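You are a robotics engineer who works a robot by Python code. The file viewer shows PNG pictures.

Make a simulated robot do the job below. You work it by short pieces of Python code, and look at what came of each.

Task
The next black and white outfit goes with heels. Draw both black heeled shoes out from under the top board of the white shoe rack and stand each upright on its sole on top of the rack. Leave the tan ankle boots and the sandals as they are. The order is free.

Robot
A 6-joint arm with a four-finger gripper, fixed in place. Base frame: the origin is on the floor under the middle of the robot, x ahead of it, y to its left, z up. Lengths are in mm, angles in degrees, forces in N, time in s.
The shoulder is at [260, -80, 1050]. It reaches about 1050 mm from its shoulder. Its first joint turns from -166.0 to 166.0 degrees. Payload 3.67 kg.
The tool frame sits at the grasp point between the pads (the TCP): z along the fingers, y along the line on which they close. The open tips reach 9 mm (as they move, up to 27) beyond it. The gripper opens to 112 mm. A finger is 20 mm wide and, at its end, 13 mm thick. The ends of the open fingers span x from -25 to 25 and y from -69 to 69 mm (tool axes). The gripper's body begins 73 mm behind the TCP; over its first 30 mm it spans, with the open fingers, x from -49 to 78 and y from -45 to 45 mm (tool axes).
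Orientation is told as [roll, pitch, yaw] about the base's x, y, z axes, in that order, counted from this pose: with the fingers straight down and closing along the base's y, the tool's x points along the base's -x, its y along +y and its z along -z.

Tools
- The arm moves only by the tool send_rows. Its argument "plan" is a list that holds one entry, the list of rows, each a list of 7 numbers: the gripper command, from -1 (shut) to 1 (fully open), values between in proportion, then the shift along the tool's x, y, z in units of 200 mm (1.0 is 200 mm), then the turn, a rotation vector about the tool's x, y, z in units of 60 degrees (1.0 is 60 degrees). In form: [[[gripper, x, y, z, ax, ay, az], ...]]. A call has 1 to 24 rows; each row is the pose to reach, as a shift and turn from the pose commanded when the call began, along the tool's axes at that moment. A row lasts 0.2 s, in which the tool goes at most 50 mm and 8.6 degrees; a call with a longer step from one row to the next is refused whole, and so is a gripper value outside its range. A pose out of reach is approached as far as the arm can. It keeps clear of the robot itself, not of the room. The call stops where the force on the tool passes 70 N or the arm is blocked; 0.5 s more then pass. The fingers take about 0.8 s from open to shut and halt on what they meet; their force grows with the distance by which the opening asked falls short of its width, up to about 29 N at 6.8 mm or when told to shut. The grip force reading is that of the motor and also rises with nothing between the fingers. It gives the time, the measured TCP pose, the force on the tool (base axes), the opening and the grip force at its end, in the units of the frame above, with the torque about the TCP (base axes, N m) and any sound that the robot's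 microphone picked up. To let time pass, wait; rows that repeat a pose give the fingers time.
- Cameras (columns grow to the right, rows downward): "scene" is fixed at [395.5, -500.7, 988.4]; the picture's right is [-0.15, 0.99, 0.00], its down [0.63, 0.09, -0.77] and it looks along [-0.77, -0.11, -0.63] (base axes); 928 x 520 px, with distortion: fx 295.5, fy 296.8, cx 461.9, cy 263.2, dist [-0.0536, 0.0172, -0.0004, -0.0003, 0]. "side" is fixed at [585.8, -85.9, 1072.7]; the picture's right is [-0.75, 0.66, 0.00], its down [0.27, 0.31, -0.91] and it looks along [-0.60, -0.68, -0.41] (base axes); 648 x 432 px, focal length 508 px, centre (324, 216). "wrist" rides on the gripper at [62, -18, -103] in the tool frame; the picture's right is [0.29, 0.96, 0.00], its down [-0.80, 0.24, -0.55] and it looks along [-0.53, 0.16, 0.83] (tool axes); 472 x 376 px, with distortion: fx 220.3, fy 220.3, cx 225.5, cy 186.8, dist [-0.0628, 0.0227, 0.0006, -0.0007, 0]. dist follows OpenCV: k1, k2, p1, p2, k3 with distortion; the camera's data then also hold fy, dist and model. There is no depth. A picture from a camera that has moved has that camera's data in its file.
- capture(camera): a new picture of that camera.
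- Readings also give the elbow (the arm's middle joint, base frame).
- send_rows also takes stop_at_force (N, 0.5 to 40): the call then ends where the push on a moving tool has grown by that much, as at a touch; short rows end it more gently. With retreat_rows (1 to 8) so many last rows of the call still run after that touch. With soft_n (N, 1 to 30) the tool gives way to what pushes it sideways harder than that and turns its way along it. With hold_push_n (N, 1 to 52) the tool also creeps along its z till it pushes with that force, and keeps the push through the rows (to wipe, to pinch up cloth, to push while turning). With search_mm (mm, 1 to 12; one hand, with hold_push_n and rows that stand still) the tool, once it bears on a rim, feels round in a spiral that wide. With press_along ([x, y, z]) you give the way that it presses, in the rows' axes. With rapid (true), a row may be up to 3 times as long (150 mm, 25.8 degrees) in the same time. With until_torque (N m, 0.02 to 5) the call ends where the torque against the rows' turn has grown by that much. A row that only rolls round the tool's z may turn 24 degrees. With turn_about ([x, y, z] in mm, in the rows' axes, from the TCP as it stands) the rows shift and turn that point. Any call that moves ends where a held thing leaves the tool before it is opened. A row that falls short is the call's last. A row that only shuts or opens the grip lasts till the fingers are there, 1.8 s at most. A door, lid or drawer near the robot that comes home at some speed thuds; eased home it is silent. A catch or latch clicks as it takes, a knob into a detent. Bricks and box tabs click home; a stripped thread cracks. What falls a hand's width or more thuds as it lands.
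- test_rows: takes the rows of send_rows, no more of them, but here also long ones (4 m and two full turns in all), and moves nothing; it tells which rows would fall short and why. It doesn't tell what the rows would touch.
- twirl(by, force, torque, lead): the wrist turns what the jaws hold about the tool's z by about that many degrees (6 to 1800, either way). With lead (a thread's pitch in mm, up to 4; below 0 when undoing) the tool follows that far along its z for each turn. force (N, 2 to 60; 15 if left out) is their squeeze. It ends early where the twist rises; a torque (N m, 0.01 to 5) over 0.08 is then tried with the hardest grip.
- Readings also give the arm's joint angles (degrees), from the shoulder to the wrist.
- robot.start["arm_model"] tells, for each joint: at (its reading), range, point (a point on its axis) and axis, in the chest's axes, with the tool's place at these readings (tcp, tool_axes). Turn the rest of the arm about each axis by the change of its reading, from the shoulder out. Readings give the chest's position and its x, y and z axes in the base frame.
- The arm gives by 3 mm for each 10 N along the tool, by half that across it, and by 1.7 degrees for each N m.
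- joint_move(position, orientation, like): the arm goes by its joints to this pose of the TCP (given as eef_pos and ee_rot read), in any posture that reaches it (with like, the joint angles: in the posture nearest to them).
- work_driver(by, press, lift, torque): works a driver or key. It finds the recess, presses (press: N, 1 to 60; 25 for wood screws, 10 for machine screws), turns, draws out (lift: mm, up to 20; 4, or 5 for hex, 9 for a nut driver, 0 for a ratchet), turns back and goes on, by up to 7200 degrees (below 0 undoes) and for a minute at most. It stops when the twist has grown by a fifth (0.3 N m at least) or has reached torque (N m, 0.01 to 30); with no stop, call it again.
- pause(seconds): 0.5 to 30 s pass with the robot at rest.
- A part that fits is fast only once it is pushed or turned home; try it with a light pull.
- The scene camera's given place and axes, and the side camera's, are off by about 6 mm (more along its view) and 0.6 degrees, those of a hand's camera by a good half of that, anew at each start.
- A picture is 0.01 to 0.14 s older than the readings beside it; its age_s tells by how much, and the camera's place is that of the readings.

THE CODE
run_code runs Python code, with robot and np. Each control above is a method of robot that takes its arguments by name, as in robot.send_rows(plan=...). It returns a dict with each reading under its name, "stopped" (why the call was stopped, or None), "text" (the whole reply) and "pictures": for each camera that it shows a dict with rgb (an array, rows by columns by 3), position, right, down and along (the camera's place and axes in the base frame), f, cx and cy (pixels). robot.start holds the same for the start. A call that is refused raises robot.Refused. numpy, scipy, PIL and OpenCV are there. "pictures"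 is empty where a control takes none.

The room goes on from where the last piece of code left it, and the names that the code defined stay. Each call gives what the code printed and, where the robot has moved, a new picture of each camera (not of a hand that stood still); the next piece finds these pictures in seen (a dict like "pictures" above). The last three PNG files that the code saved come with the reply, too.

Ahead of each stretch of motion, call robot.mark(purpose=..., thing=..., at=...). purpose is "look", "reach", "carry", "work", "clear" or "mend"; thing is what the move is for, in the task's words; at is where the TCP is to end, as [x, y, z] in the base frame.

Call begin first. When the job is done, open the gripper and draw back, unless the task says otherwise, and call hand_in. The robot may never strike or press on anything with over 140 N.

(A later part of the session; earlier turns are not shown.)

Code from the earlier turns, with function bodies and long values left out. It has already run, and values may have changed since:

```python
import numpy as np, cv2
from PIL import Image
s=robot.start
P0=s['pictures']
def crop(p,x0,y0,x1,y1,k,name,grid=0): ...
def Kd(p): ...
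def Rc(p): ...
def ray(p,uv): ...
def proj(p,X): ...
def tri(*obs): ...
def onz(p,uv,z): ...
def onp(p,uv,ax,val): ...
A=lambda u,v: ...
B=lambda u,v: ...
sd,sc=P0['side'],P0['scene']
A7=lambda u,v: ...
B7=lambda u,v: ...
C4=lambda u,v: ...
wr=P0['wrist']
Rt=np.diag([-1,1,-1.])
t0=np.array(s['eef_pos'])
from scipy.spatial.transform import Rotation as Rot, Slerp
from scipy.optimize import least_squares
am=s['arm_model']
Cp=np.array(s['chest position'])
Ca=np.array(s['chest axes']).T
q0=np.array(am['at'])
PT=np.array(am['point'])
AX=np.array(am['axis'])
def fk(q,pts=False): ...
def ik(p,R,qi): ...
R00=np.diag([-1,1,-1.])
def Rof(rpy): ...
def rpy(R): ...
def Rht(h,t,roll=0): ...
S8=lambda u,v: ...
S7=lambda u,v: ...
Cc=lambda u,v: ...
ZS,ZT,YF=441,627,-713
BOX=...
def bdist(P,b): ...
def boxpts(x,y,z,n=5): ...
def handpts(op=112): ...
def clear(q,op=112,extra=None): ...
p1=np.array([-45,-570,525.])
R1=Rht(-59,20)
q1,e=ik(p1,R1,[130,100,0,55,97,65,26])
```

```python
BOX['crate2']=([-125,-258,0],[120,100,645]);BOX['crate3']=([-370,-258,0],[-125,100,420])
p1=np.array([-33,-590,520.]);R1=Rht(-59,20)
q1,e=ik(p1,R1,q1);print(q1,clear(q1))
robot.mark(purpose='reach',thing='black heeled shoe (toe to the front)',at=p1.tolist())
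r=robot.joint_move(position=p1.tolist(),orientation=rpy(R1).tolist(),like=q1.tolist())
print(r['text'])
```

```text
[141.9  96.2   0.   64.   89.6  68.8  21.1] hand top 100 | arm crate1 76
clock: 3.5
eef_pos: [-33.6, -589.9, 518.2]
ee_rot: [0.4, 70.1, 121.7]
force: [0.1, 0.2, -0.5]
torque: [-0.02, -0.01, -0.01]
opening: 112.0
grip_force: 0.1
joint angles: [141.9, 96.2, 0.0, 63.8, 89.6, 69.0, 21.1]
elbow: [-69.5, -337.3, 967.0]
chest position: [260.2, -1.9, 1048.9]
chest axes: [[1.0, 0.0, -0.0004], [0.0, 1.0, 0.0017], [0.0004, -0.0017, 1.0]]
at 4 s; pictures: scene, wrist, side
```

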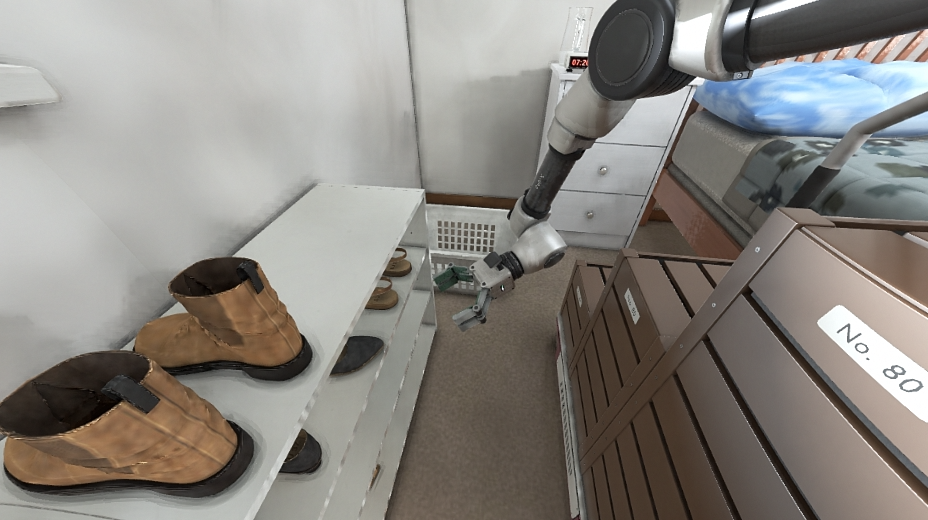

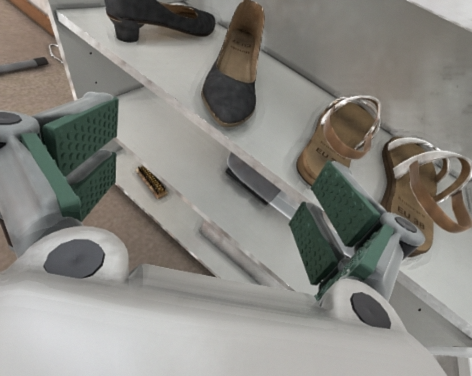

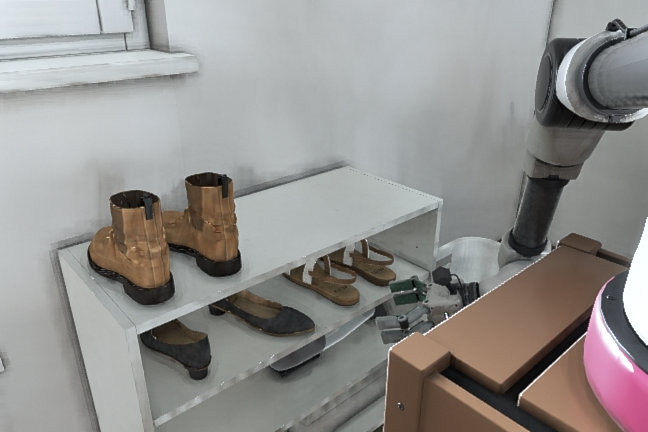

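```python
P1=dict(seen);r1=r
def cropg(p,x0,y0,x1,y1,k,name,step=10,pts=None,lines=None):
    from PIL import ImageDraw
    a=p['rgb'][y0:y1,x0:x1].astype(float)/255
    a=(a**0.75*255).astype(np.uint8)
    im=Image.fromarray(a).resize(((x1-x0)*k,(y1-y0)*k),Image.BICUBIC);d=ImageDraw.Draw(im)
    T=lambda u,v:((u-x0+.5)*k,(v-y0+.5)*k)
    for u in range(-(-x0//step)*step,x1,step):
        d.line([T(u,y0-.5),(T(u,y0)[0],8)],fill=(255,0,0));d.text((T(u,y0)[0]+2,8),str(u),fill=(255,0,0))
    for v in range(-(-y0//step)*step,y1,step):
        d.line([(0,T(x0,v)[1]),(8,T(x0,v)[1])],fill=(255,0,0));d.text((10,T(x0,v)[1]-5),str(v),fill=(255,0,0))
    if pts is not None:
        for u,v in proj(p,pts):
            x,y=T(u,v);d.ellipse([x-2,y-2,x+2,y+2],fill=(0,255,255))
    if lines is not None:
        for L in lines:
            L=np.array(L,float);L=np.vstack([np.linspace(L[i],L[i+1],20) for i in range(len(L)-1)])
            L=L[((L-p['position'])@p['along'])>20]
            if len(L)>1:d.line([T(*uv) for uv in proj(p,L)],fill=(255,255,0))
    im.save(name)
cropg(P1['wrist'],40,0,290,170,6,'a.png')
cropg(P1['scene'],425,225,575,345,8,'b.png')
cropg(P1['side'],365,255,495,355,9,'c.png')
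print({k:v for k,v in P1['wrist'].items() if k!='rgb'})
```

```text
{'position': array([ -56. , -516.8,  610.7]), 'right': array([-0.8, -0.6,  0.3]), 'down': array([-0.6,  0.6, -0.6]), 'along': array([ 0.2, -0.6, -0.8]), 'f': 220.3, 'cx': 225.5, 'cy': 186.8, 'fy': 220.3, 'dist': array([-0.1,  0. ,  0. , -0. ,  0. ]), 'model': 'radial', 'age_s': 0.036}
at 4 s; pictures: a.png, b.png, c.png
```

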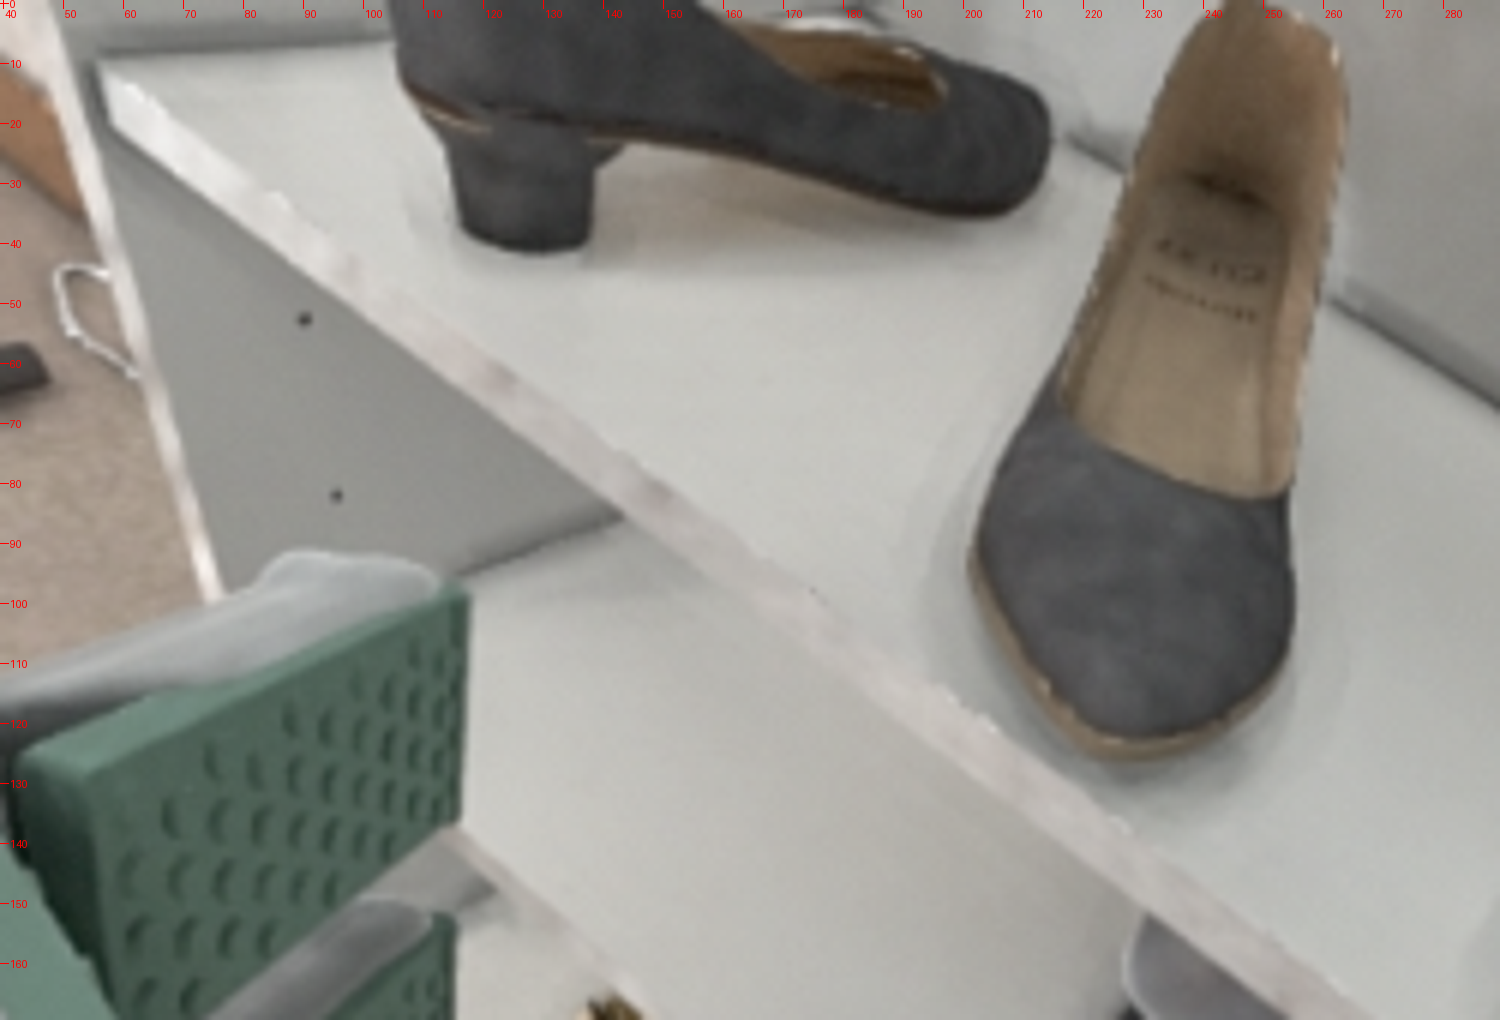

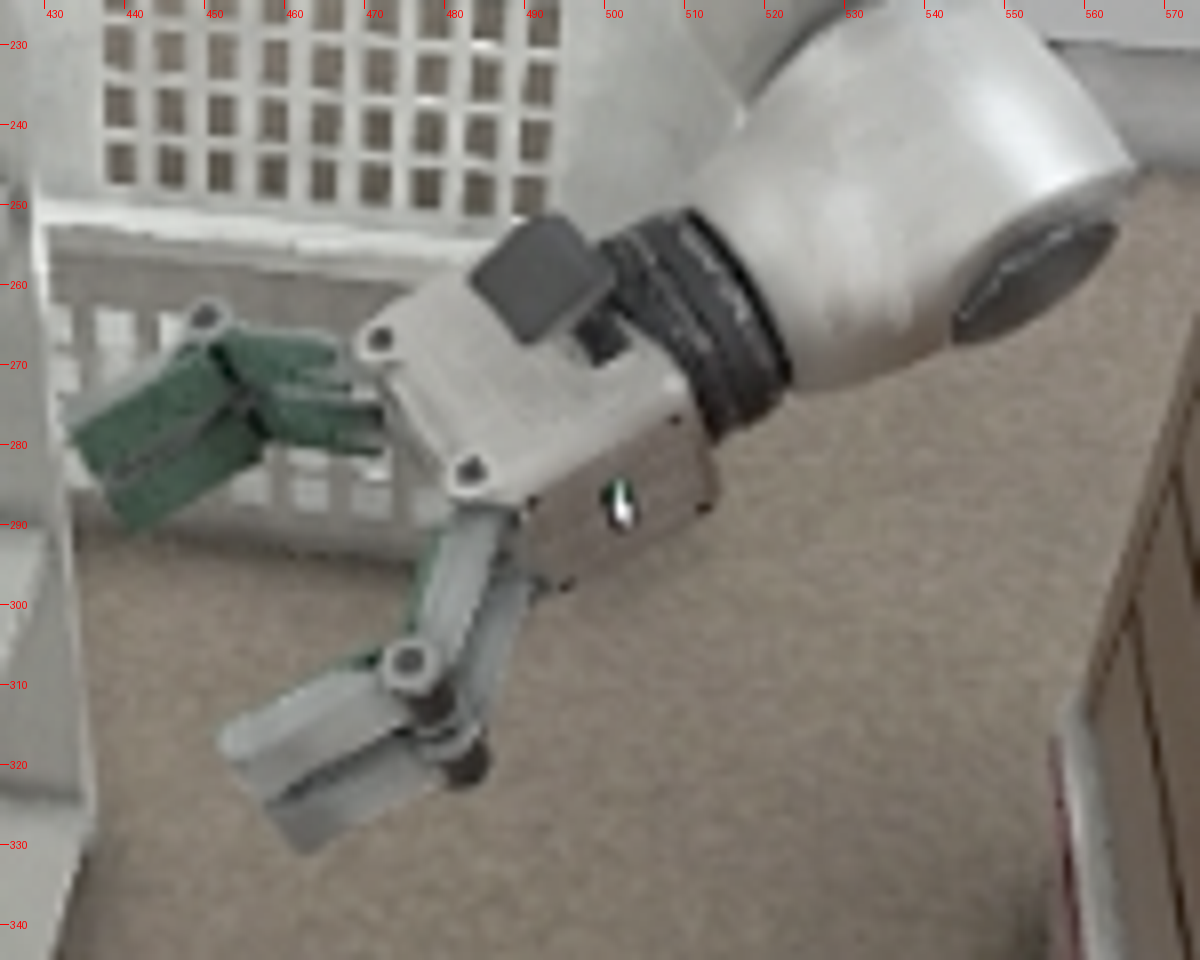

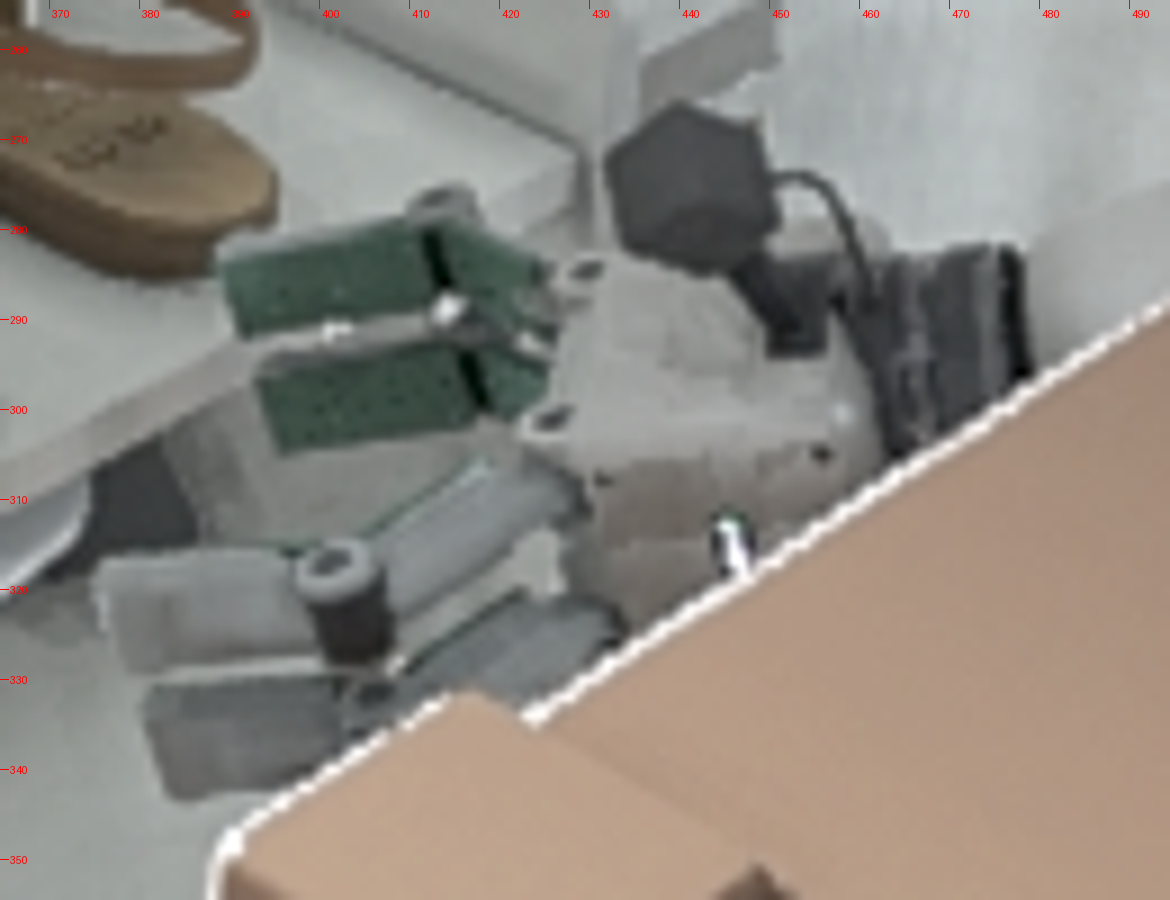

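```python
cropg(P1['wrist'],272,0,472,376,4,'a.png',20)
cropg(P1['side'],330,180,460,300,10,'b.png')
cropg(P1['side'],110,300,240,432,9,'c.png')
```

```text
at 4 s; pictures: a.png, b.png, c.png
```

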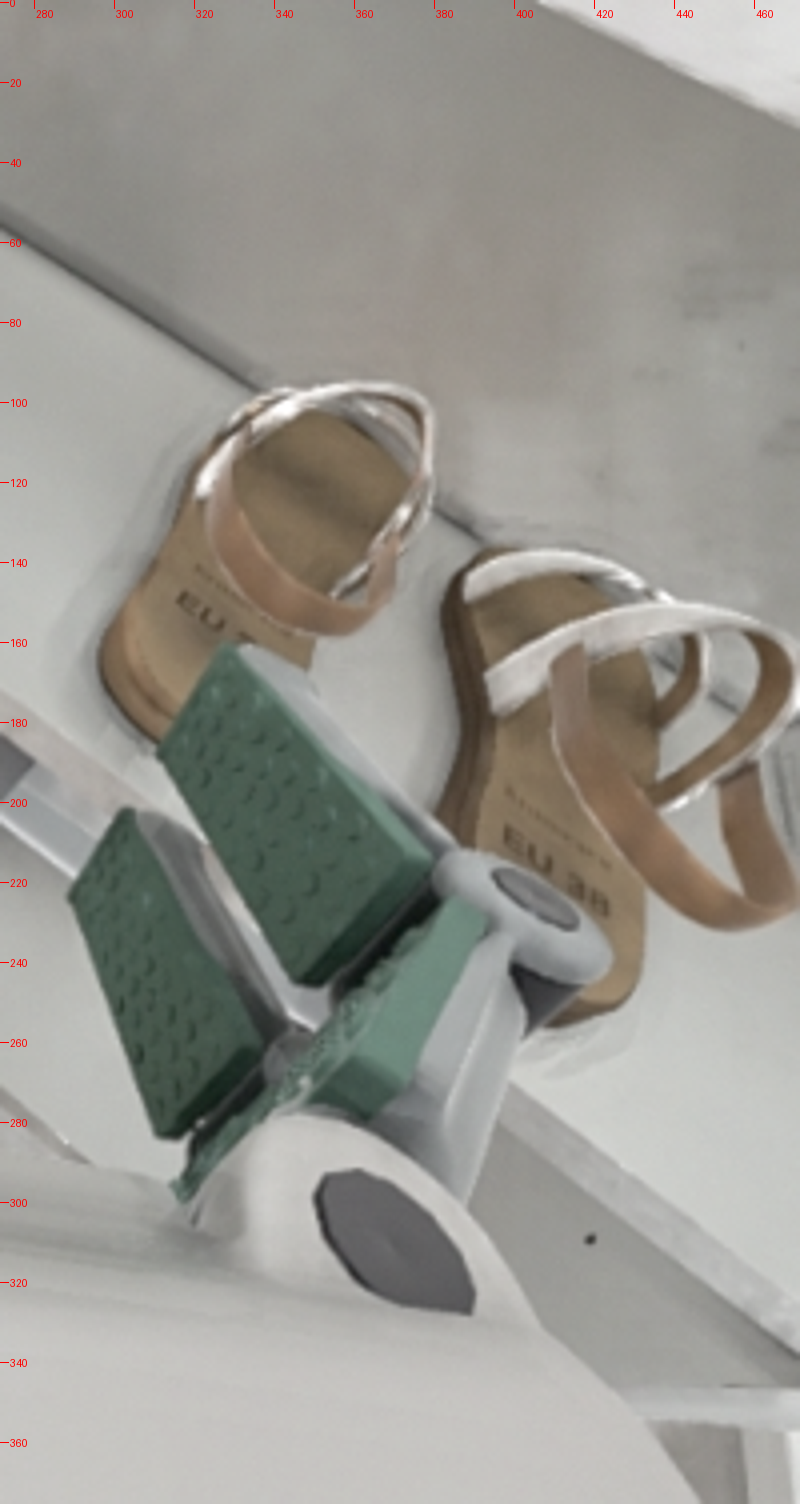

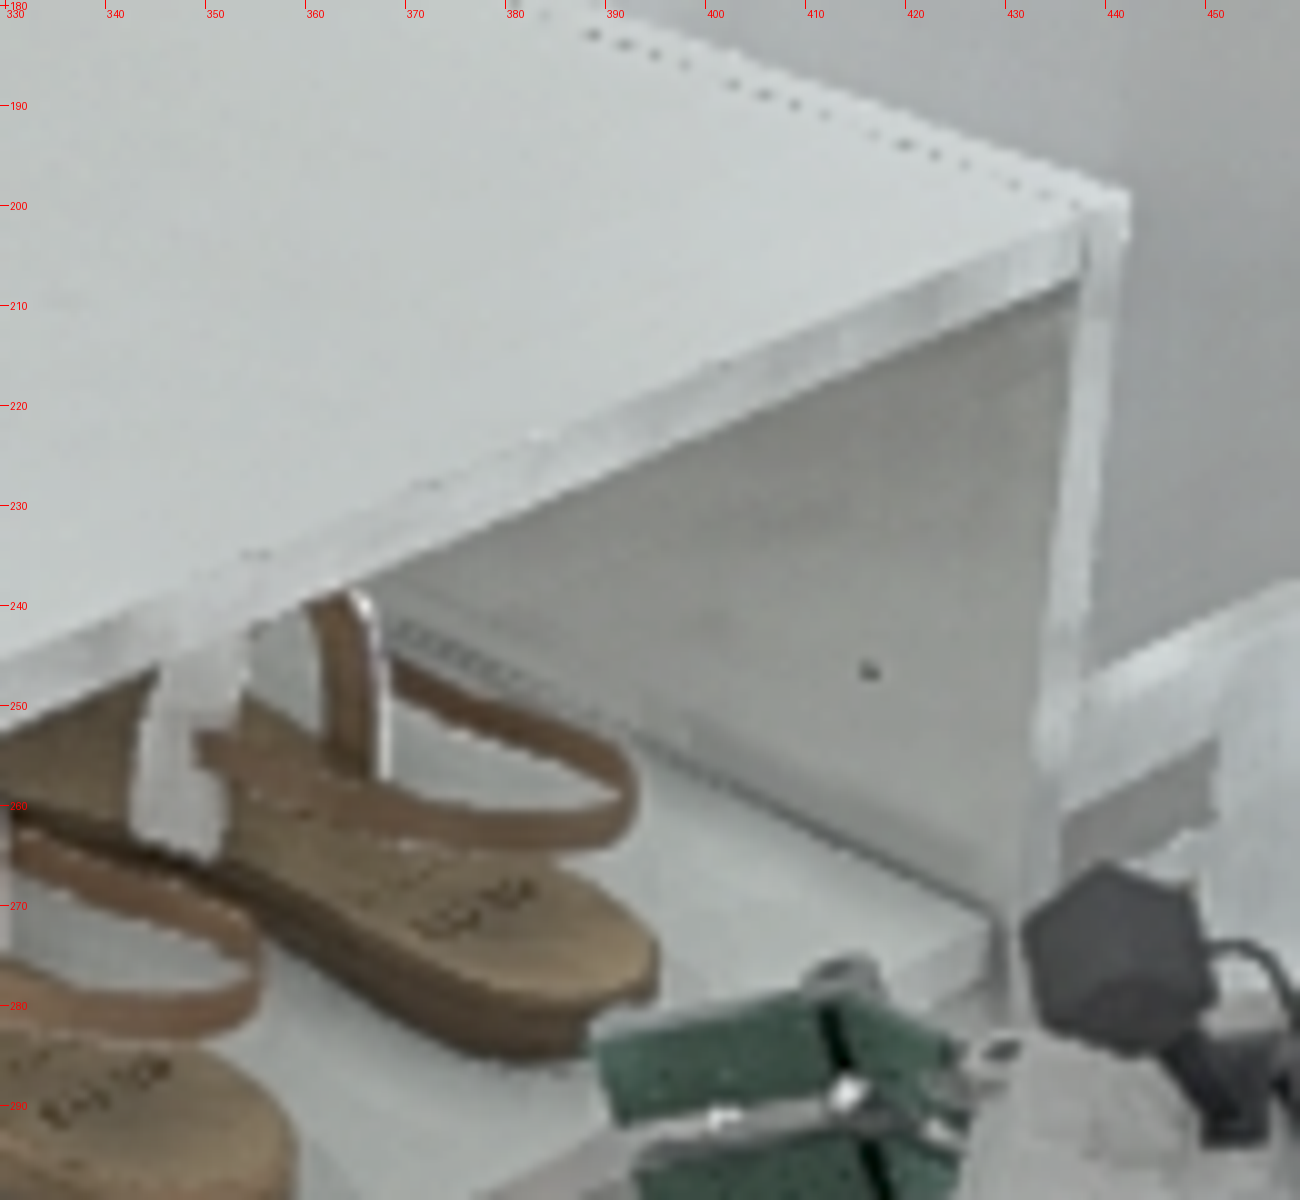

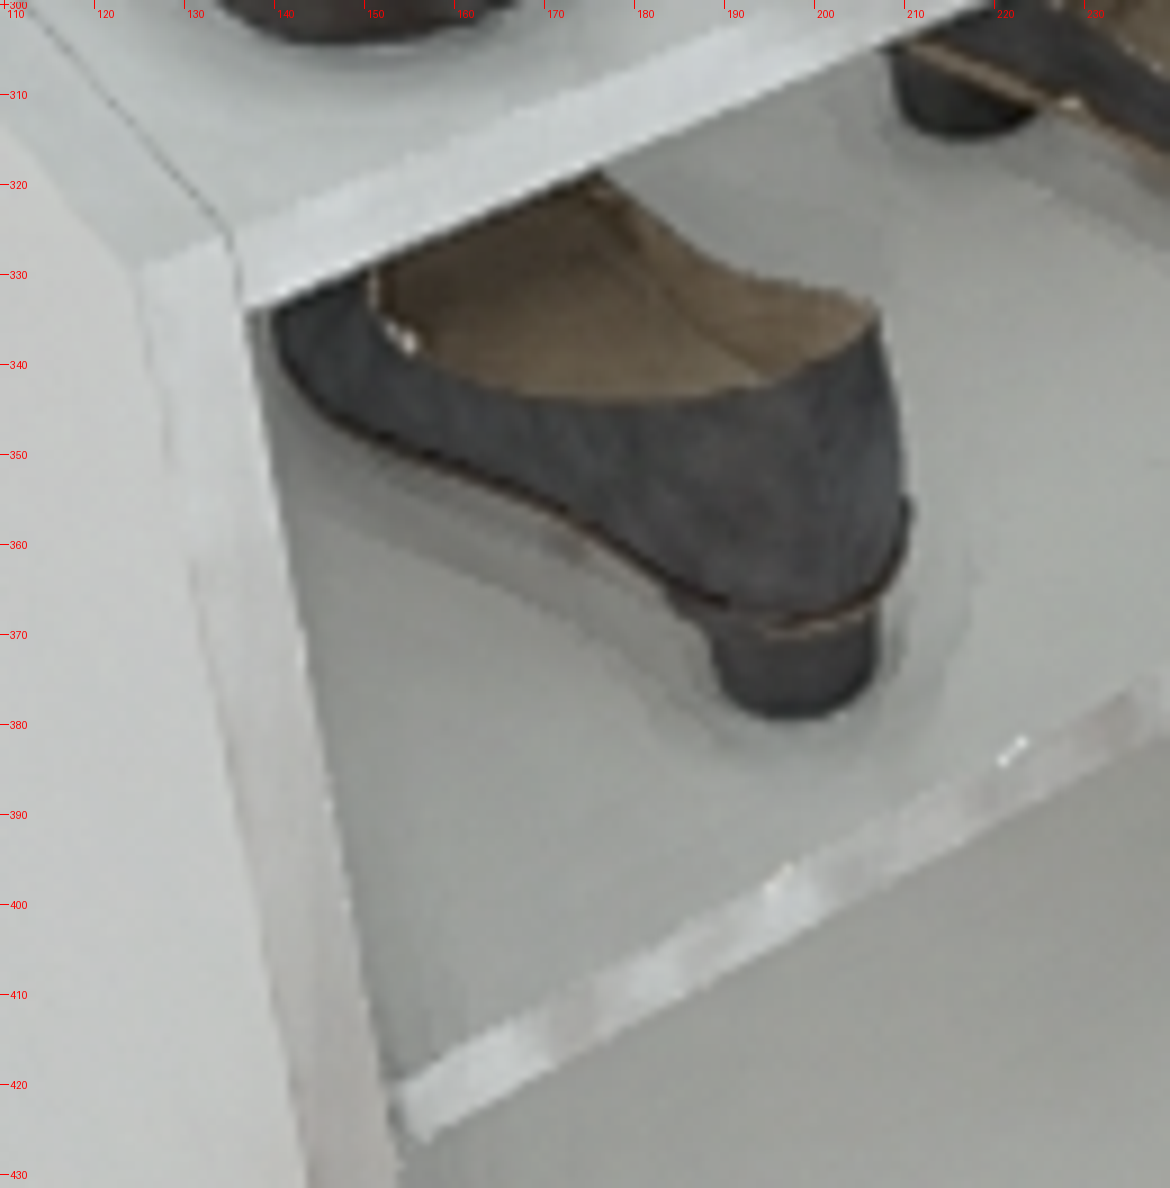

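```python
cropg(P0['scene'],350,175,460,345,7,'a.png')
cropg(P0['wrist'],0,0,170,130,8,'b.png')
cropg(P1['wrist'],0,80,200,300,5,'c.png')
```

```text
at 4 s; pictures: a.png, b.png, c.png
```

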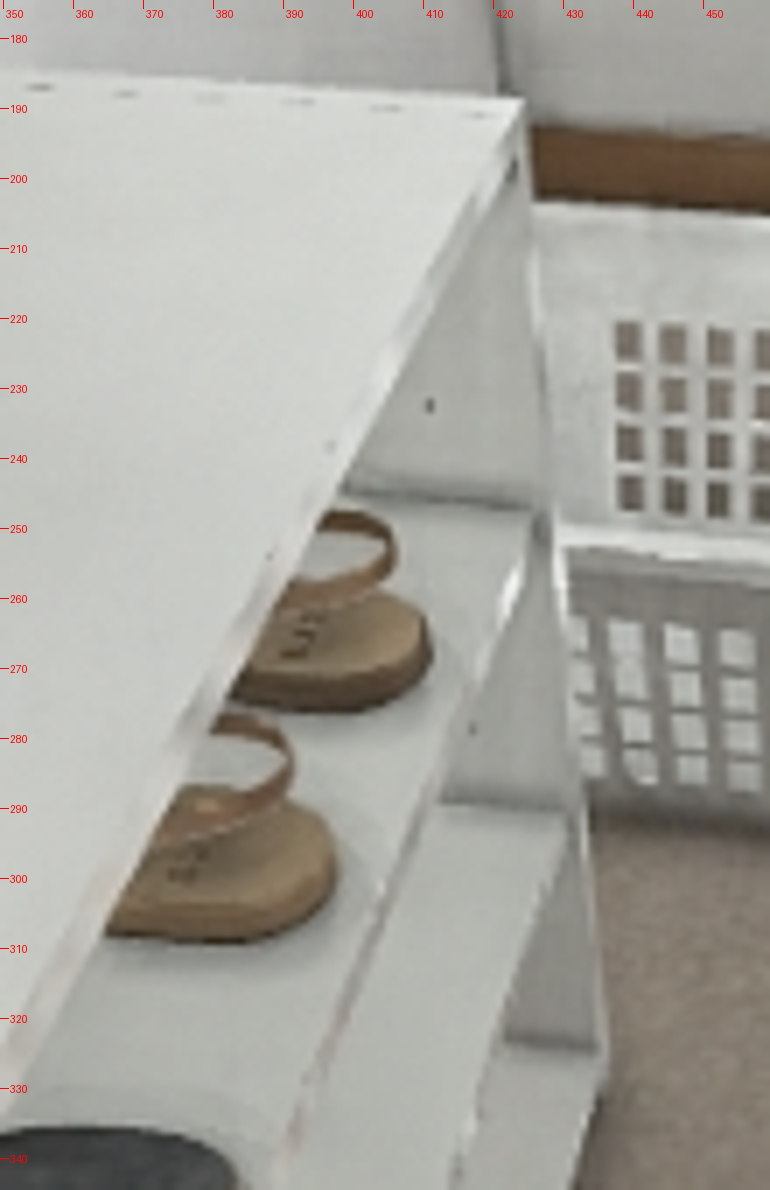

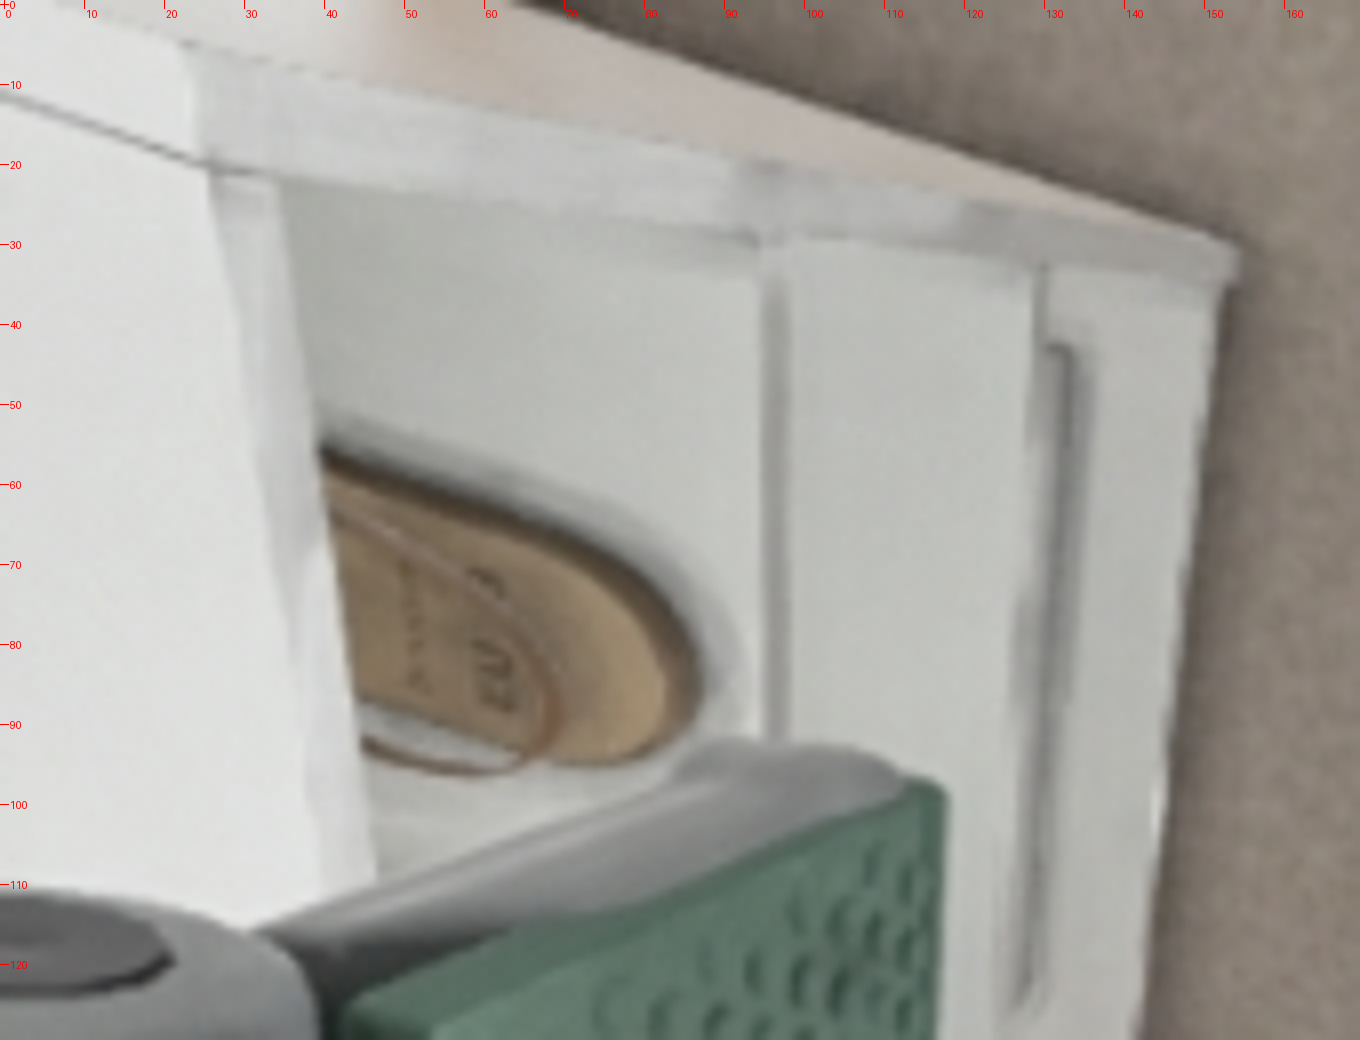

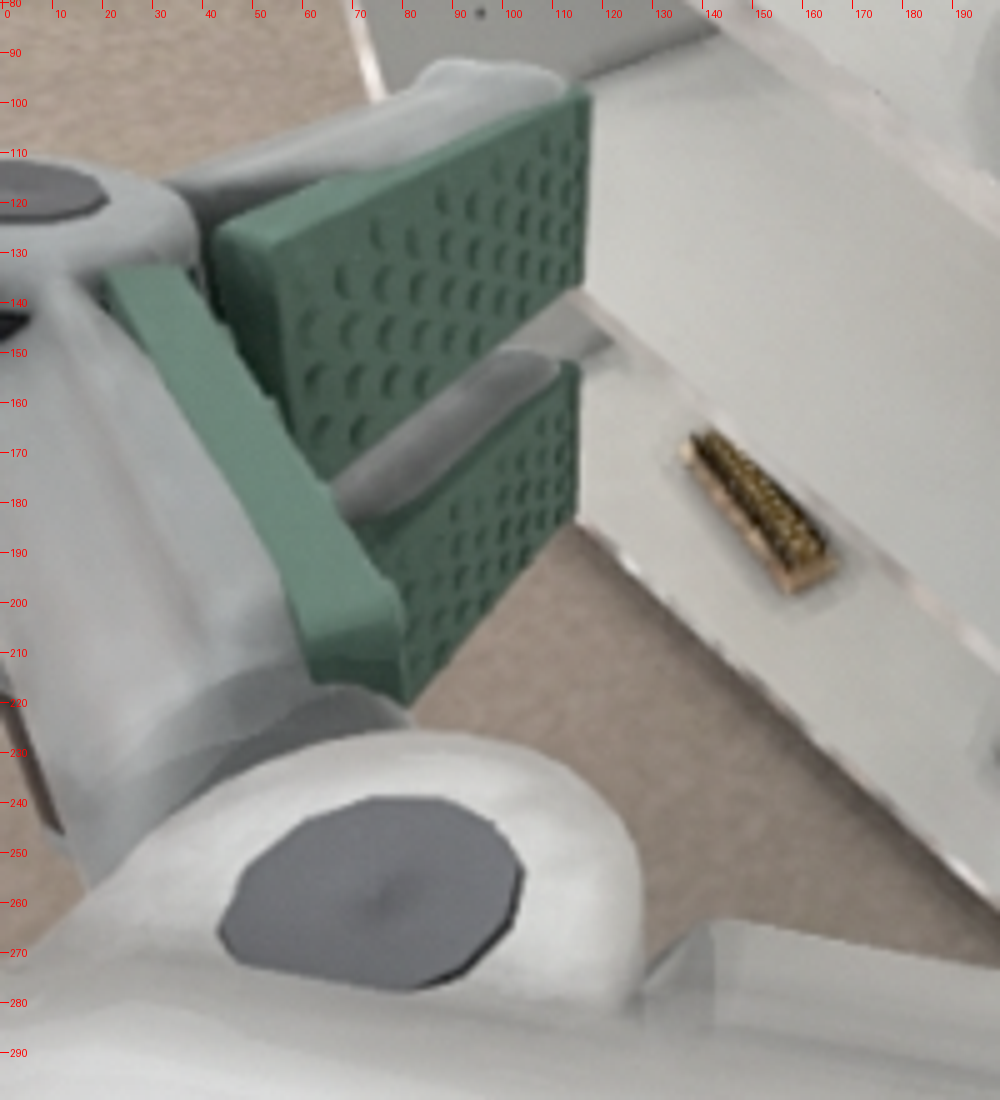

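```python
def U(x0,y0,k): return lambda u,v:(x0+(u+.5)/k-.5,y0+(v+.5)/k-.5)
def pose(r): return np.array(r['eef_pos'],float),Rof(r['ee_rot'])
T0,T1=pose(s),pose(r1)
def adj(p,d):
    p=dict(p);Rm=Rc(p);dR=Rot.from_rotvec(np.radians(d[3:])).as_matrix()
    p['position']=np.array(p['position'])+Rm.T@d[:3];Rn=dR@Rm
    p['right'],p['down'],p['along']=Rn;return p
sb,scc,sa,w0b,w1a,w1b,w1c=U(330,180,10),U(110,300,9),U(350,175,7),U(0,0,8),U(272,0,4),U(40,0,6),U(0,80,5)
gb,gc=U(425,225,8),U(365,255,9)
names=dict(yaw=0,xL=392,xR=-312,th=18,yt=-713,ys=-719,ZT=627,ZU=609,ZS=441,ZS2=425,h1y=-760,h1z=500,h2y=-760,h2z=380,xj=27,yb=28,zb=-79,yk=69,zk=-41,xp=25,zp=9,yp=56)
NK=list(names)
extra_obs=[]
def model(x):
    g=dict(zip(NK,x[18:]));c={'sc':adj(sc,x[:6]),'sd':adj(sd,x[6:12]),'w0':adj(wr,x[12:18]),'w1':adj(P1['wrist'],x[12:18])};return g,c
def res(x):
    g,c=model(x);G=type('G',(),g);Ry=Rot.from_euler('z',G.yaw,degrees=True).as_matrix();o=np.array([0,-713,0.])
    W=lambda *X:Ry@(np.array(X)-o)+o
    H=lambda T,*X:T[1]@np.array(X)+T[0]
    out=[]
    def pt(cam,X,uv,w=1): out.extend((proj(c[cam],X)[0]-uv)*w)
    def ln(cam,y,z,uv,w=1):
        oo,v=ray(c[cam],uv);a=W(0,y,z);n=np.cross(Ry[:,0],a-oo);n/=np.linalg.norm(n);out.append(n@v*c[cam]['f']*w)
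    TO=W(G.xR-G.th,G.yt,G.ZT);UI=W(G.xR,G.yt,G.ZU);SF=W(G.xR,G.ys,G.ZS);SN=W(G.xL,G.ys,G.ZS);SN2=W(G.xL,G.ys,G.ZS2);h1=W(G.xR,G.h1y,G.h1z);h2=W(G.xR,G.h2y,G.h2z)
    pt('sd',TO,sb(1130,190));pt('sd',UI,sb(1082,278));pt('sd',SF,sb(993,922));pt('sd',h1,sb(869,671),2);pt('sd',h2,A(1119,423),2)
    pt('sd',W(G.xL,G.yt,G.ZT),scc(230,237));pt('sd',W(G.xL,G.yt,G.ZU),scc(246,313));pt('sd',W(G.xL+G.th,G.yt,G.ZT),scc(135,263));pt('sd',SN,scc(400,1095));pt('sd',SN2,scc(415,1142))
    pt('sc',TO,sa(524,100));pt('sc',h1,sa(430,405),2);pt('sc',SF,sa(533,510));pt('sc',h2,sa(473,729),2)
    pt('w0',TO,w0b(187,45));pt('w0',W(G.xR,G.yt,G.ZT),w0b(210,168));pt('w0',UI,w0b(275,178));pt('w0',SF,w0b(762,245));pt('w0',W(G.xR-G.th,G.yt,0),w0b(1240,252),.5)
    pt('w1',h2,w1a(590,1239),2);pt('w1',SN,w1b(100,60));pt('w1',SN2,w1b(112,125))
    for uv in[w1a(545,0),w1a(800,130)]:ln('w1',G.yt,G.ZU,uv,.5)
    for uv in[w1a(0,690),w1a(515,1082),w1a(800,1320),w1b(620,455),w1b(1120,820)]:ln('w1',G.ys,G.ZS,uv)
    for uv in[w1a(500,1120),w1a(800,1358),w1b(625,512),w1b(1148,912)]:ln('w1',G.ys,G.ZS2,uv)
    for uv in[B7(490,385),B7(290,760),B7(130,1070)]:ln('sc',G.yt,G.ZU,uv)
    for uv in[B7(478,1200),B7(950,20)]:ln('sc',G.ys,G.ZS,uv)
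    for uv in[sb(0,733),sb(370,585),scc(600,168),scc(890,45)]:ln('sd',G.yt,G.ZU,uv)
    ln('w0',G.yt,G.ZU,w0b(378,870));ln('w0',G.ys,G.ZS,w0b(762,730))
    for X,a,b in[((-G.xj,-G.yb,G.zb),(349,370),(398,459)),((-G.xj,G.yb,G.zb),(594,374),(643,487)),((-G.xj,-G.yk,G.zk),(158,550),(204,598)),((-G.xj,G.yk,G.zk),(738,570),(795,682))]:
        pt('sc',H(T0,*X),S8(*a),1.5);pt('sd',H(T0,*X),S7(*b),1.5)
    for X,a,b in[((G.xj,G.yb,G.zb),(380,339),(586,271)),((G.xj,-G.yb,G.zb),(471,471),(548,421)),((G.xj,G.yk,G.zk),(205,317),(442,202)),((G.xj,-G.yk,G.zk),(409,661),(332,562))]:
        pt('sc',H(T1,*X),gb(*a),1.5);pt('sd',H(T1,*X),gc(*b),1.5)
    pt('sc',H(T1,G.xp,G.yp,G.zp),gb(70,438));pt('sc',H(T1,-G.xp,G.yp,G.zp),gb(133,535));pt('sd',H(T1,G.xp,G.yp,G.zp),gc(217,262));pt('sd',H(T1,-G.xp,G.yp,G.zp),gc(281,455))
    pt('w1',H(T1,G.xp,-G.yp,G.zp),w1c(592,97),.5);pt('w1',H(T1,-G.xp,-G.yp,G.zp),w1c(578,520),.5);pt('w1',H(T1,G.xp,G.yp,G.zp),w1a(222,648),.5);pt('w1',H(T1,-G.xp,G.yp,G.zp),w1a(68,895),.5)
    pt('w1',H(T1,G.xj,-G.yb,G.zb),w1c(382,897),.2);pt('w1',H(T1,G.xj,G.yb,G.zb),w1a(395,1248),.2);pt('w1',H(T1,G.xj,G.yk,G.zk),w1a(537,900),.3)
    out.extend(x[:12]/np.tile([5,5,8,.5,.5,.5],2)*.6);out.extend(x[12:18]/np.array([3,3,4,.3,.3,.3])*.6);out+=[(G.xp-25)*.6,(G.zp-8.5)*.6,(G.yp-56)*.6]
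    return np.array(out)
x0=np.r_[np.zeros(18),list(names.values())].astype(float)
sol=least_squares(res,x0,loss='soft_l1');X=sol.x;g,cams=model(X)
print(X[:18].reshape(3,6).round(2));print({k:round(float(v),1) for k,v in g.items()});print(np.sqrt(np.mean(sol.fun**2)));print(sol.fun)
```

```text
[[ 1.3  2.4  4.3  0.5  0.1  0. ]
 [ 4.5  1.7 -3.1  0.2 -0.1  0.1]
 [ 4.5  0.8  3.9 -0.1  0.1  0.1]]
{'yaw': -0.2, 'xL': 387.8, 'xR': -326.2, 'th': 16.4, 'yt': -716.5, 'ys': -722.3, 'ZT': 618.7, 'ZU': 602.4, 'ZS': 426.8, 'ZS2': 412.4, 'h1y': -766.6, 'h1z': 479.6, 'h2y': -765.9, 'h2z': 351.0, 'xj': 25.9, 'yb': 28.1, 'zb': -76.3, 'yk': 69.1, 'zk': -38.8, 'xp': 24.5, 'zp': 9.2, 'yp': 55.9}
2.3814927902574574
[ -0.    0.5  -0.2  -0.1   0.    0.1   0.1  -0.2   0.4  -0.1   0.9  -0.6   0.8   0.1   0.4   1.1  -1.5  -0.6  -1.9   0.7   0.2   0.    0.    0.3   0.7   0.4
  -3.3 -27.5  -0.5   0.1  -0.4   0.4   0.9   0.4   0.   -1.6   0.2  -0.3  -0.5   0.4  -0.7   0.4   0.3   0.   -0.2   0.1   0.5  -0.6   2.    0.3  -0.7  -0.3
   0.5   0.1   0.4   0.5   0.2   0.4  -0.5  -0.8  -0.2   0.6   0.1   0.1  -0.2  -0.4  -0.1  -0.   -0.1   0.2   0.    0.1  -0.1  -0.    0.    0.3   0.3  -0.1
  -0.2  -0.3  -0.   -0.1  -0.    0.1  -0.    0.1   0.    0.4   0.7   0.   -0.    0.2  -0.7  -0.7   0.4  -0.1  -0.1   0.3   0.4  -0.3   0.5   0.2  -0.    0.4
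  -0.1   0.1  -0.2   0.2  -0.1  -0.3   0.1  -0.5  -0.    0.2   0.2   0.2   0.3  -0.2   0.2  -0.1   0.2   0.3   0.3   0.6   0.2   0.    0.5   0.2  -0.2   0.2
  -0.1   0.1   0.9   0.2   0.6  -0.2   0.2   0.3  -0.3   0.4  -0. ]
at 4 s; pictures: none, as the robot has not moved
```

```python
def res2(x):
    o=res(x);o[26:28]=0;return o
sol=least_squares(res2,X,loss='soft_l1');X=sol.x;g,cams=model(X)
print(X[:18].reshape(3,6).round(2));print({k:round(float(v),1) for k,v in g.items()})
J=sol.jac;print(dict(zip(NK,(np.sqrt(np.diag(np.linalg.inv(J.T@J)))[18:]*.6).round(1).tolist())))
cS,cD,cW=cams['sc'],cams['sd'],cams['w1']
ZS,ZT,ZU=g['ZS'],g['ZT'],g['ZU']
print('toeB tip',tri((cD,A7(1362,405)),(cS,B7(866,178)),(cW,w1b(1125,748))))
print('heelA rim back',tri((cD,A7(592,482)),(cS,B7(312,868))))
print('heelA sole back',tri((cD,A7(605,682)),(cS,B7(428,975))))
print('heelA bottom',tri((cD,scc(795,690)),(cW,w1b(527,232))),onz(cD,scc(795,688),ZS),onz(cW,w1b(527,232),ZS))
print('heelB bottom',onz(cD,scc(968,110),ZS))
print('throatB',tri((cD,A7(1120,295)),(cS,B7(600,232)),(cW,w1b(1175,478))))
print('B sole edge +x (side)',[onz(cD,A7(*q),ZS+5) for q in[(1300,440),(1230,450),(1130,460),(1060,450),(985,418)]])
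print('B sole edge +x (scene)',[onz(cS,B7(*q),ZS+5) for q in[(800,250),(700,340),(600,378),(495,390)]])
print('B sole edge (wrist)',[onz(cW,w1b(*q),ZS+5) for q in[(970,560),(1000,640),(1050,715),(1200,742),(1280,675)]])
print('B right silhouette',[onz(cW,w1b(*q),ZS+18) for q in[(1280,665),(1297,600),(1290,510)]],[onz(cS,B7(*q),ZS+20) for q in[(830,128),(740,113),(630,120)]])
print('A sole -x side',[onz(cW,w1b(*q),ZS+4) for q in[(870,195),(950,215),(1010,208),(1048,160)]])
print('A sole +x side',[onz(cD,scc(*q),ZS+4) for q in[(420,462),(330,420),(280,360)]])
def epi(p1,uv,zs): return np.array([onz(p1,uv,z) for z in zs])
cropg(cD,190,280,330,350,10,'a.png')
```

```text
[[-0.   1.2  3.9  0.6 -0.   0. ]
 [ 4.6  1.7 -3.3  0.2 -0.1  0.1]
 [ 4.4  0.9  3.9 -0.2  0.1  0.2]]
{'yaw': -0.2, 'xL': 387.8, 'xR': -326.4, 'th': 16.4, 'yt': -716.7, 'ys': -722.3, 'ZT': 618.6, 'ZU': 602.5, 'ZS': 427.0, 'ZS2': 412.7, 'h1y': -766.5, 'h1z': 479.2, 'h2y': -767.0, 'h2z': 351.2, 'xj': 25.8, 'yb': 28.1, 'zb': -76.3, 'yk': 69.1, 'zk': -38.8, 'xp': 24.5, 'zp': 9.2, 'yp': 55.9}
{'yaw': 0.1, 'xL': 1.1, 'xR': 0.7, 'th': 0.6, 'yt': 0.7, 'ys': 0.7, 'ZT': 1.0, 'ZU': 0.8, 'ZS': 0.9, 'ZS2': 0.9, 'h1y': 1.2, 'h1z': 1.1, 'h2y': 1.4, 'h2z': 1.3, 'xj': 0.6, 'yb': 0.3, 'zb': 0.7, 'yk': 0.3, 'zk': 0.8, 'xp': 0.4, 'zp': 0.7, 'yp': 0.5}
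toeB tip (array([  38.6, -730.6,  434. ]), [1.2, 4.2, 3.5])
heelA rim back (array([ 273.5, -748.4,  517.5]), [2.9, 2.9])
heelA sole back (array([ 277.7, -740.8,  462.9]), [0.9, 0.9])
heelA bottom (array([ 279.9, -773.1,  424.2]), [2.0, 2.0]) [ 281.8 -767.8  427. ] [ 277.3 -772.6  427. ]
heelB bottom [ 153.2 -918.4  427. ]
throatB (array([  79.8, -794.3,  455.8]), [3.5, 6.8, 3.9])
B sole edge +x (side) [array([  59.5, -732.2,  432. ]), array([  77.6, -741.9,  432. ]), array([ 101.9, -757.2,  432. ]), array([ 114.3, -774.1,  432. ]), array([ 121.9, -800.6,  432. ])]
B sole edge +x (scene) [array([  69.7, -739.4,  432. ]), array([ 103.4, -757.7,  432. ]), array([ 119.7, -781.7,  432. ]), array([ 128.3, -810.5,  432. ])]
B sole edge (wrist) [array([ 103.7, -760. ,  432. ]), array([  79.3, -742.4,  432. ]), array([  55.8, -731.8,  432. ]), array([  30.2, -754.9,  432. ]), array([  32.9, -794.6,  432. ])]
B right silhouette [array([  28.2, -777.7,  445. ]), array([  40.2, -804.8,  445. ]), array([  64.2, -839.5,  445. ])] [array([  35.3, -739.6,  447. ]), array([  34.4, -769.9,  447. ]), array([  42.4, -803.4,  447. ])]
A sole -x side [array([ 258.9, -888.3,  431. ]), array([ 240.2, -906.5,  431. ]), array([ 237.7, -934.8,  431. ]), array([ 262.2, -986.2,  431. ])]
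A sole +x side [array([ 310. , -878.1,  431. ]), array([ 318.5, -904.1,  431. ]), array([ 318.2, -930.9,  431. ])]
at 4 s; pictures: a.png
```

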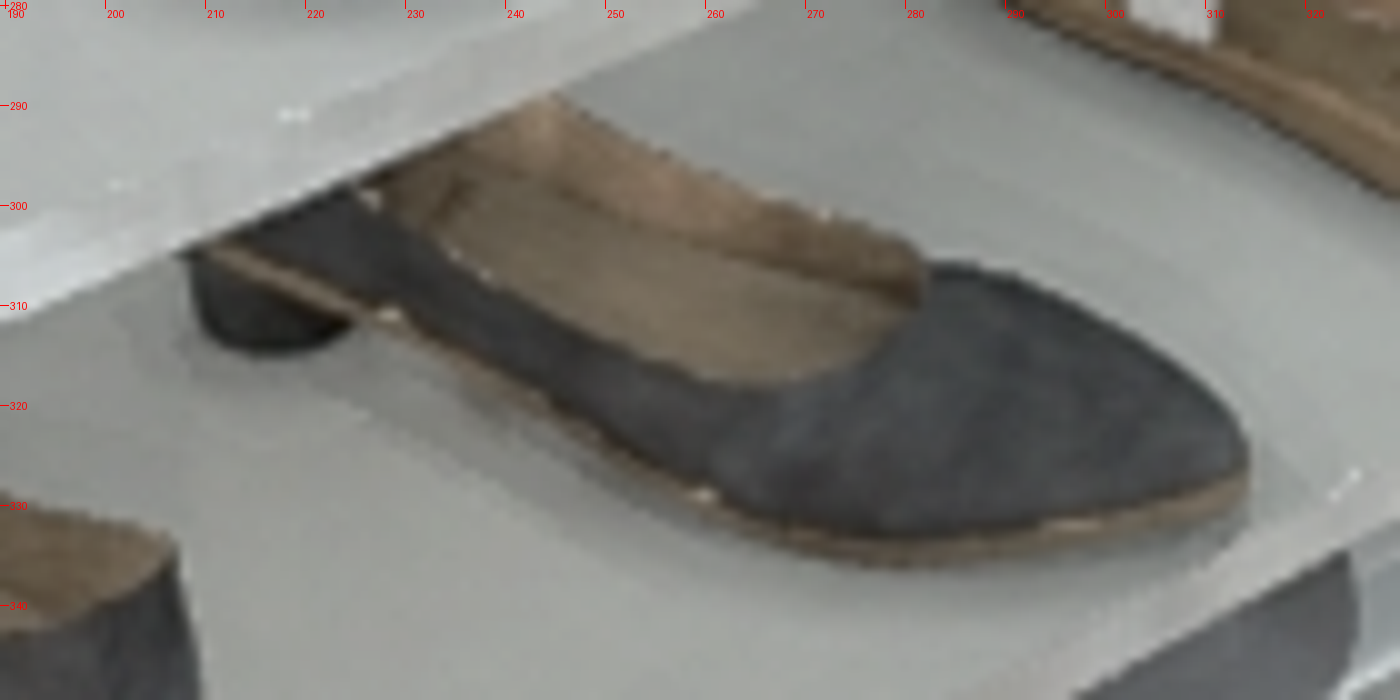

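```python
s10=U(190,280,10)
rs=[(355,190),(420,232),(490,280),(600,345),(700,380),(770,385),(840,365),(900,330),(925,290),(915,245),(830,215),(750,195),(680,165),(620,130),(555,93)]
rw=np.array([(1200,25),(1160,100),(1130,180),(1100,260),(1075,330),(1062,385),(1080,430),(1130,460),(1200,490),(1260,497),(1290,480),(1298,430),(1305,350),(1320,260),(1335,170),(1343,100),(1325,40)],float)
rwd=np.vstack([np.linspace(rw[i],rw[i+1],15,endpoint=False) for i in range(len(rw)-1)])
tipB=np.array([40,-730,ZS]);dB=np.array([np.cos(np.radians(-59)),np.sin(np.radians(-59)),0]);lB=np.cross([0,0,1],dB);FB=np.c_[dB,lB,[0,0,1]]
for q in rs:
    c=[tri((cD,s10(*q)),(cW,w1b(*w))) for w in rwd];e=np.array([k[1][0] for k in c])
    idx=[i for i in range(1,len(e)-1) if e[i]<=e[i-1] and e[i]<e[i+1] and e[i]<3]
    print(q,[(FB.T@(c[i][0]-tipB)).round().tolist() for i in idx])
```

```text
(355, 190) [[182.0, 26.0, 58.0], [222.0, -42.0, 7.0]]
(420, 232) [[167.0, 27.0, 52.0], [209.0, -45.0, -4.0]]
(490, 280) [[151.0, 28.0, 44.0], [193.0, -47.0, -15.0]]
(600, 345) [[127.0, 30.0, 35.0], [154.0, -22.0, -7.0]]
(700, 380) [[105.0, 29.0, 30.0], [116.0, 6.0, 12.0]]
(770, 385) [[93.0, 22.0, 27.0]]
(840, 365) [[77.0, 23.0, 36.0], [78.0, 19.0, 33.0]]
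(900, 330) [[61.0, 28.0, 51.0], [71.0, 6.0, 34.0]]
(925, 290) [[55.0, 28.0, 62.0], [72.0, -10.0, 33.0]]
(915, 245) [[57.0, 27.0, 72.0], [80.0, -24.0, 33.0]]
(830, 215) [[76.0, 27.0, 74.0], [102.0, -31.0, 32.0]]
(750, 195) [[93.0, 26.0, 75.0], [121.0, -32.0, 33.0]]
(680, 165) [[108.0, 25.0, 79.0], [136.0, -31.0, 38.0]]
(620, 130) [[122.0, 24.0, 84.0], [149.0, -29.0, 45.0]]
(555, 93) [[136.0, 23.0, 89.0], [164.0, -29.0, 52.0]]
at 4 s; pictures: none, as the robot has not moved
```

```python
toT=lambda X,T=T1:T[1].T@(X-T[0])
for a,b in [((553,212),(680,100)),((468,280),(604,165)),((530,345),(660,215)),((620,275),(762,125))]:
    Xx,e=tri((cS,gb(*a)),(cD,gc(*b)));print('cam corner',toT(Xx),e)
for a,b in [((418,340),(422,445)),((425,150),(450,287)),((560,342),(575,452)),((590,150),(600,287))]:
    Xx,e=tri((cS,S8(*a)),(cD,S7(*b)));print('box',toT(Xx,T0),e)
print('sandal +x edge',[onz(cW,w1a(*q),ZS+3) for q in[(160,750),(115,705),(100,660),(130,590),(175,520),(195,460)]])
print([onz(cD,A(*q),ZS) for q in[(915,467),(880,455),(820,425),(770,400)]])
print('strap',tri((cD,A(812,372)),(cW,w1a(215,520))))
BOX.update({'top':([-343,-1040,ZU],[404,-716,ZT]),'sideL':([387,-1040,0],[404,-716,ZT]),'sideR':([-343,-1040,0],[-326,-716,ZT]),'shelf':([-335,-1040,0],[404,-722,ZS])})
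print('boots',[onz(cD,A(*q),ZT) for q in [(320,462),(403,432),(540,379),(605,355),(470,335)]], [onz(cS,B(*q),ZT) for q in [(830,661),(937,580),(600,1012),(762,870)]])
print('boot2 toe',[onz(cS,B(*q),ZT+40) for q in[(440,490),(500,465),(560,460),(405,550)]],onz(cD,A(400,183),ZT+50),onz(cD,A(430,185),ZT+50))
print('back',onz(cD,A(920,48),ZT),onz(cS,B(950,70),ZT),onz(cD,A(55,300),ZT))
```

```text
cam corner [  91.1  -27.3 -118.8] [1.3, 1.3]
cam corner [ 71.7 -13.1 -97.1] [0.3, 0.3]
cam corner [  64.7  -30.7 -105. ] [4.8, 4.8]
cam corner [  84.8  -41.9 -129.5] [6.4, 6.4]
box [-45.  -14.6 -83.1] [0.1, 0.1]
box [ -38.5  -18.  -116.9] [0.1, 0.1]
box [-39.2  17.3 -83.6] [0.5, 0.5]
box [ -42.3   16.6 -118.4] [1.1, 1.1]
sandal +x edge [array([ -93.3, -740.3,  430. ]), array([ -74.6, -744.6,  430. ]), array([ -62.6, -758.2,  430. ]), array([ -55.9, -800.6,  430. ]), array([ -52.3, -859.1,  430. ]), array([ -42.3, -911.9,  430. ])]
[array([ -70.9, -754. ,  427. ]), array([ -62. , -782.5,  427. ]), array([ -54.7, -843. ,  427. ]), array([ -48.2, -896.5,  427. ])]
strap (array([ -67.5, -866.6,  446.6]), [10.3, 10.3])
boots [array([ 353. , -761.3,  618.6]), array([ 307.7, -759. ,  618.6]), array([ 224.1, -758. ,  618.6]), array([ 181.5, -756.4,  618.6]), array([ 229.4, -829.7,  618.6])] [array([ 236.1, -774.9,  618.6]), array([ 189.7, -748.8,  618.6]), array([ 364.2, -774.5,  618.6]), array([ 316.8, -749.1,  618.6])]
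boot2 toe [array([ 205.5, -985.5,  658.6]), array([ 187.6, -970.7,  658.6]), array([ 180.1, -943.6,  658.6]), array([ 236.7, -968.3,  658.6])] [ 205.1 -957.1  668.6] [ 191.9 -941.3  668.6]
back [ -339.2 -1035.1   618.6] [ -336.9 -1038.7   618.6] [  402.7 -1040.3   618.6]
at 4 s; pictures: none, as the robot has not moved
```

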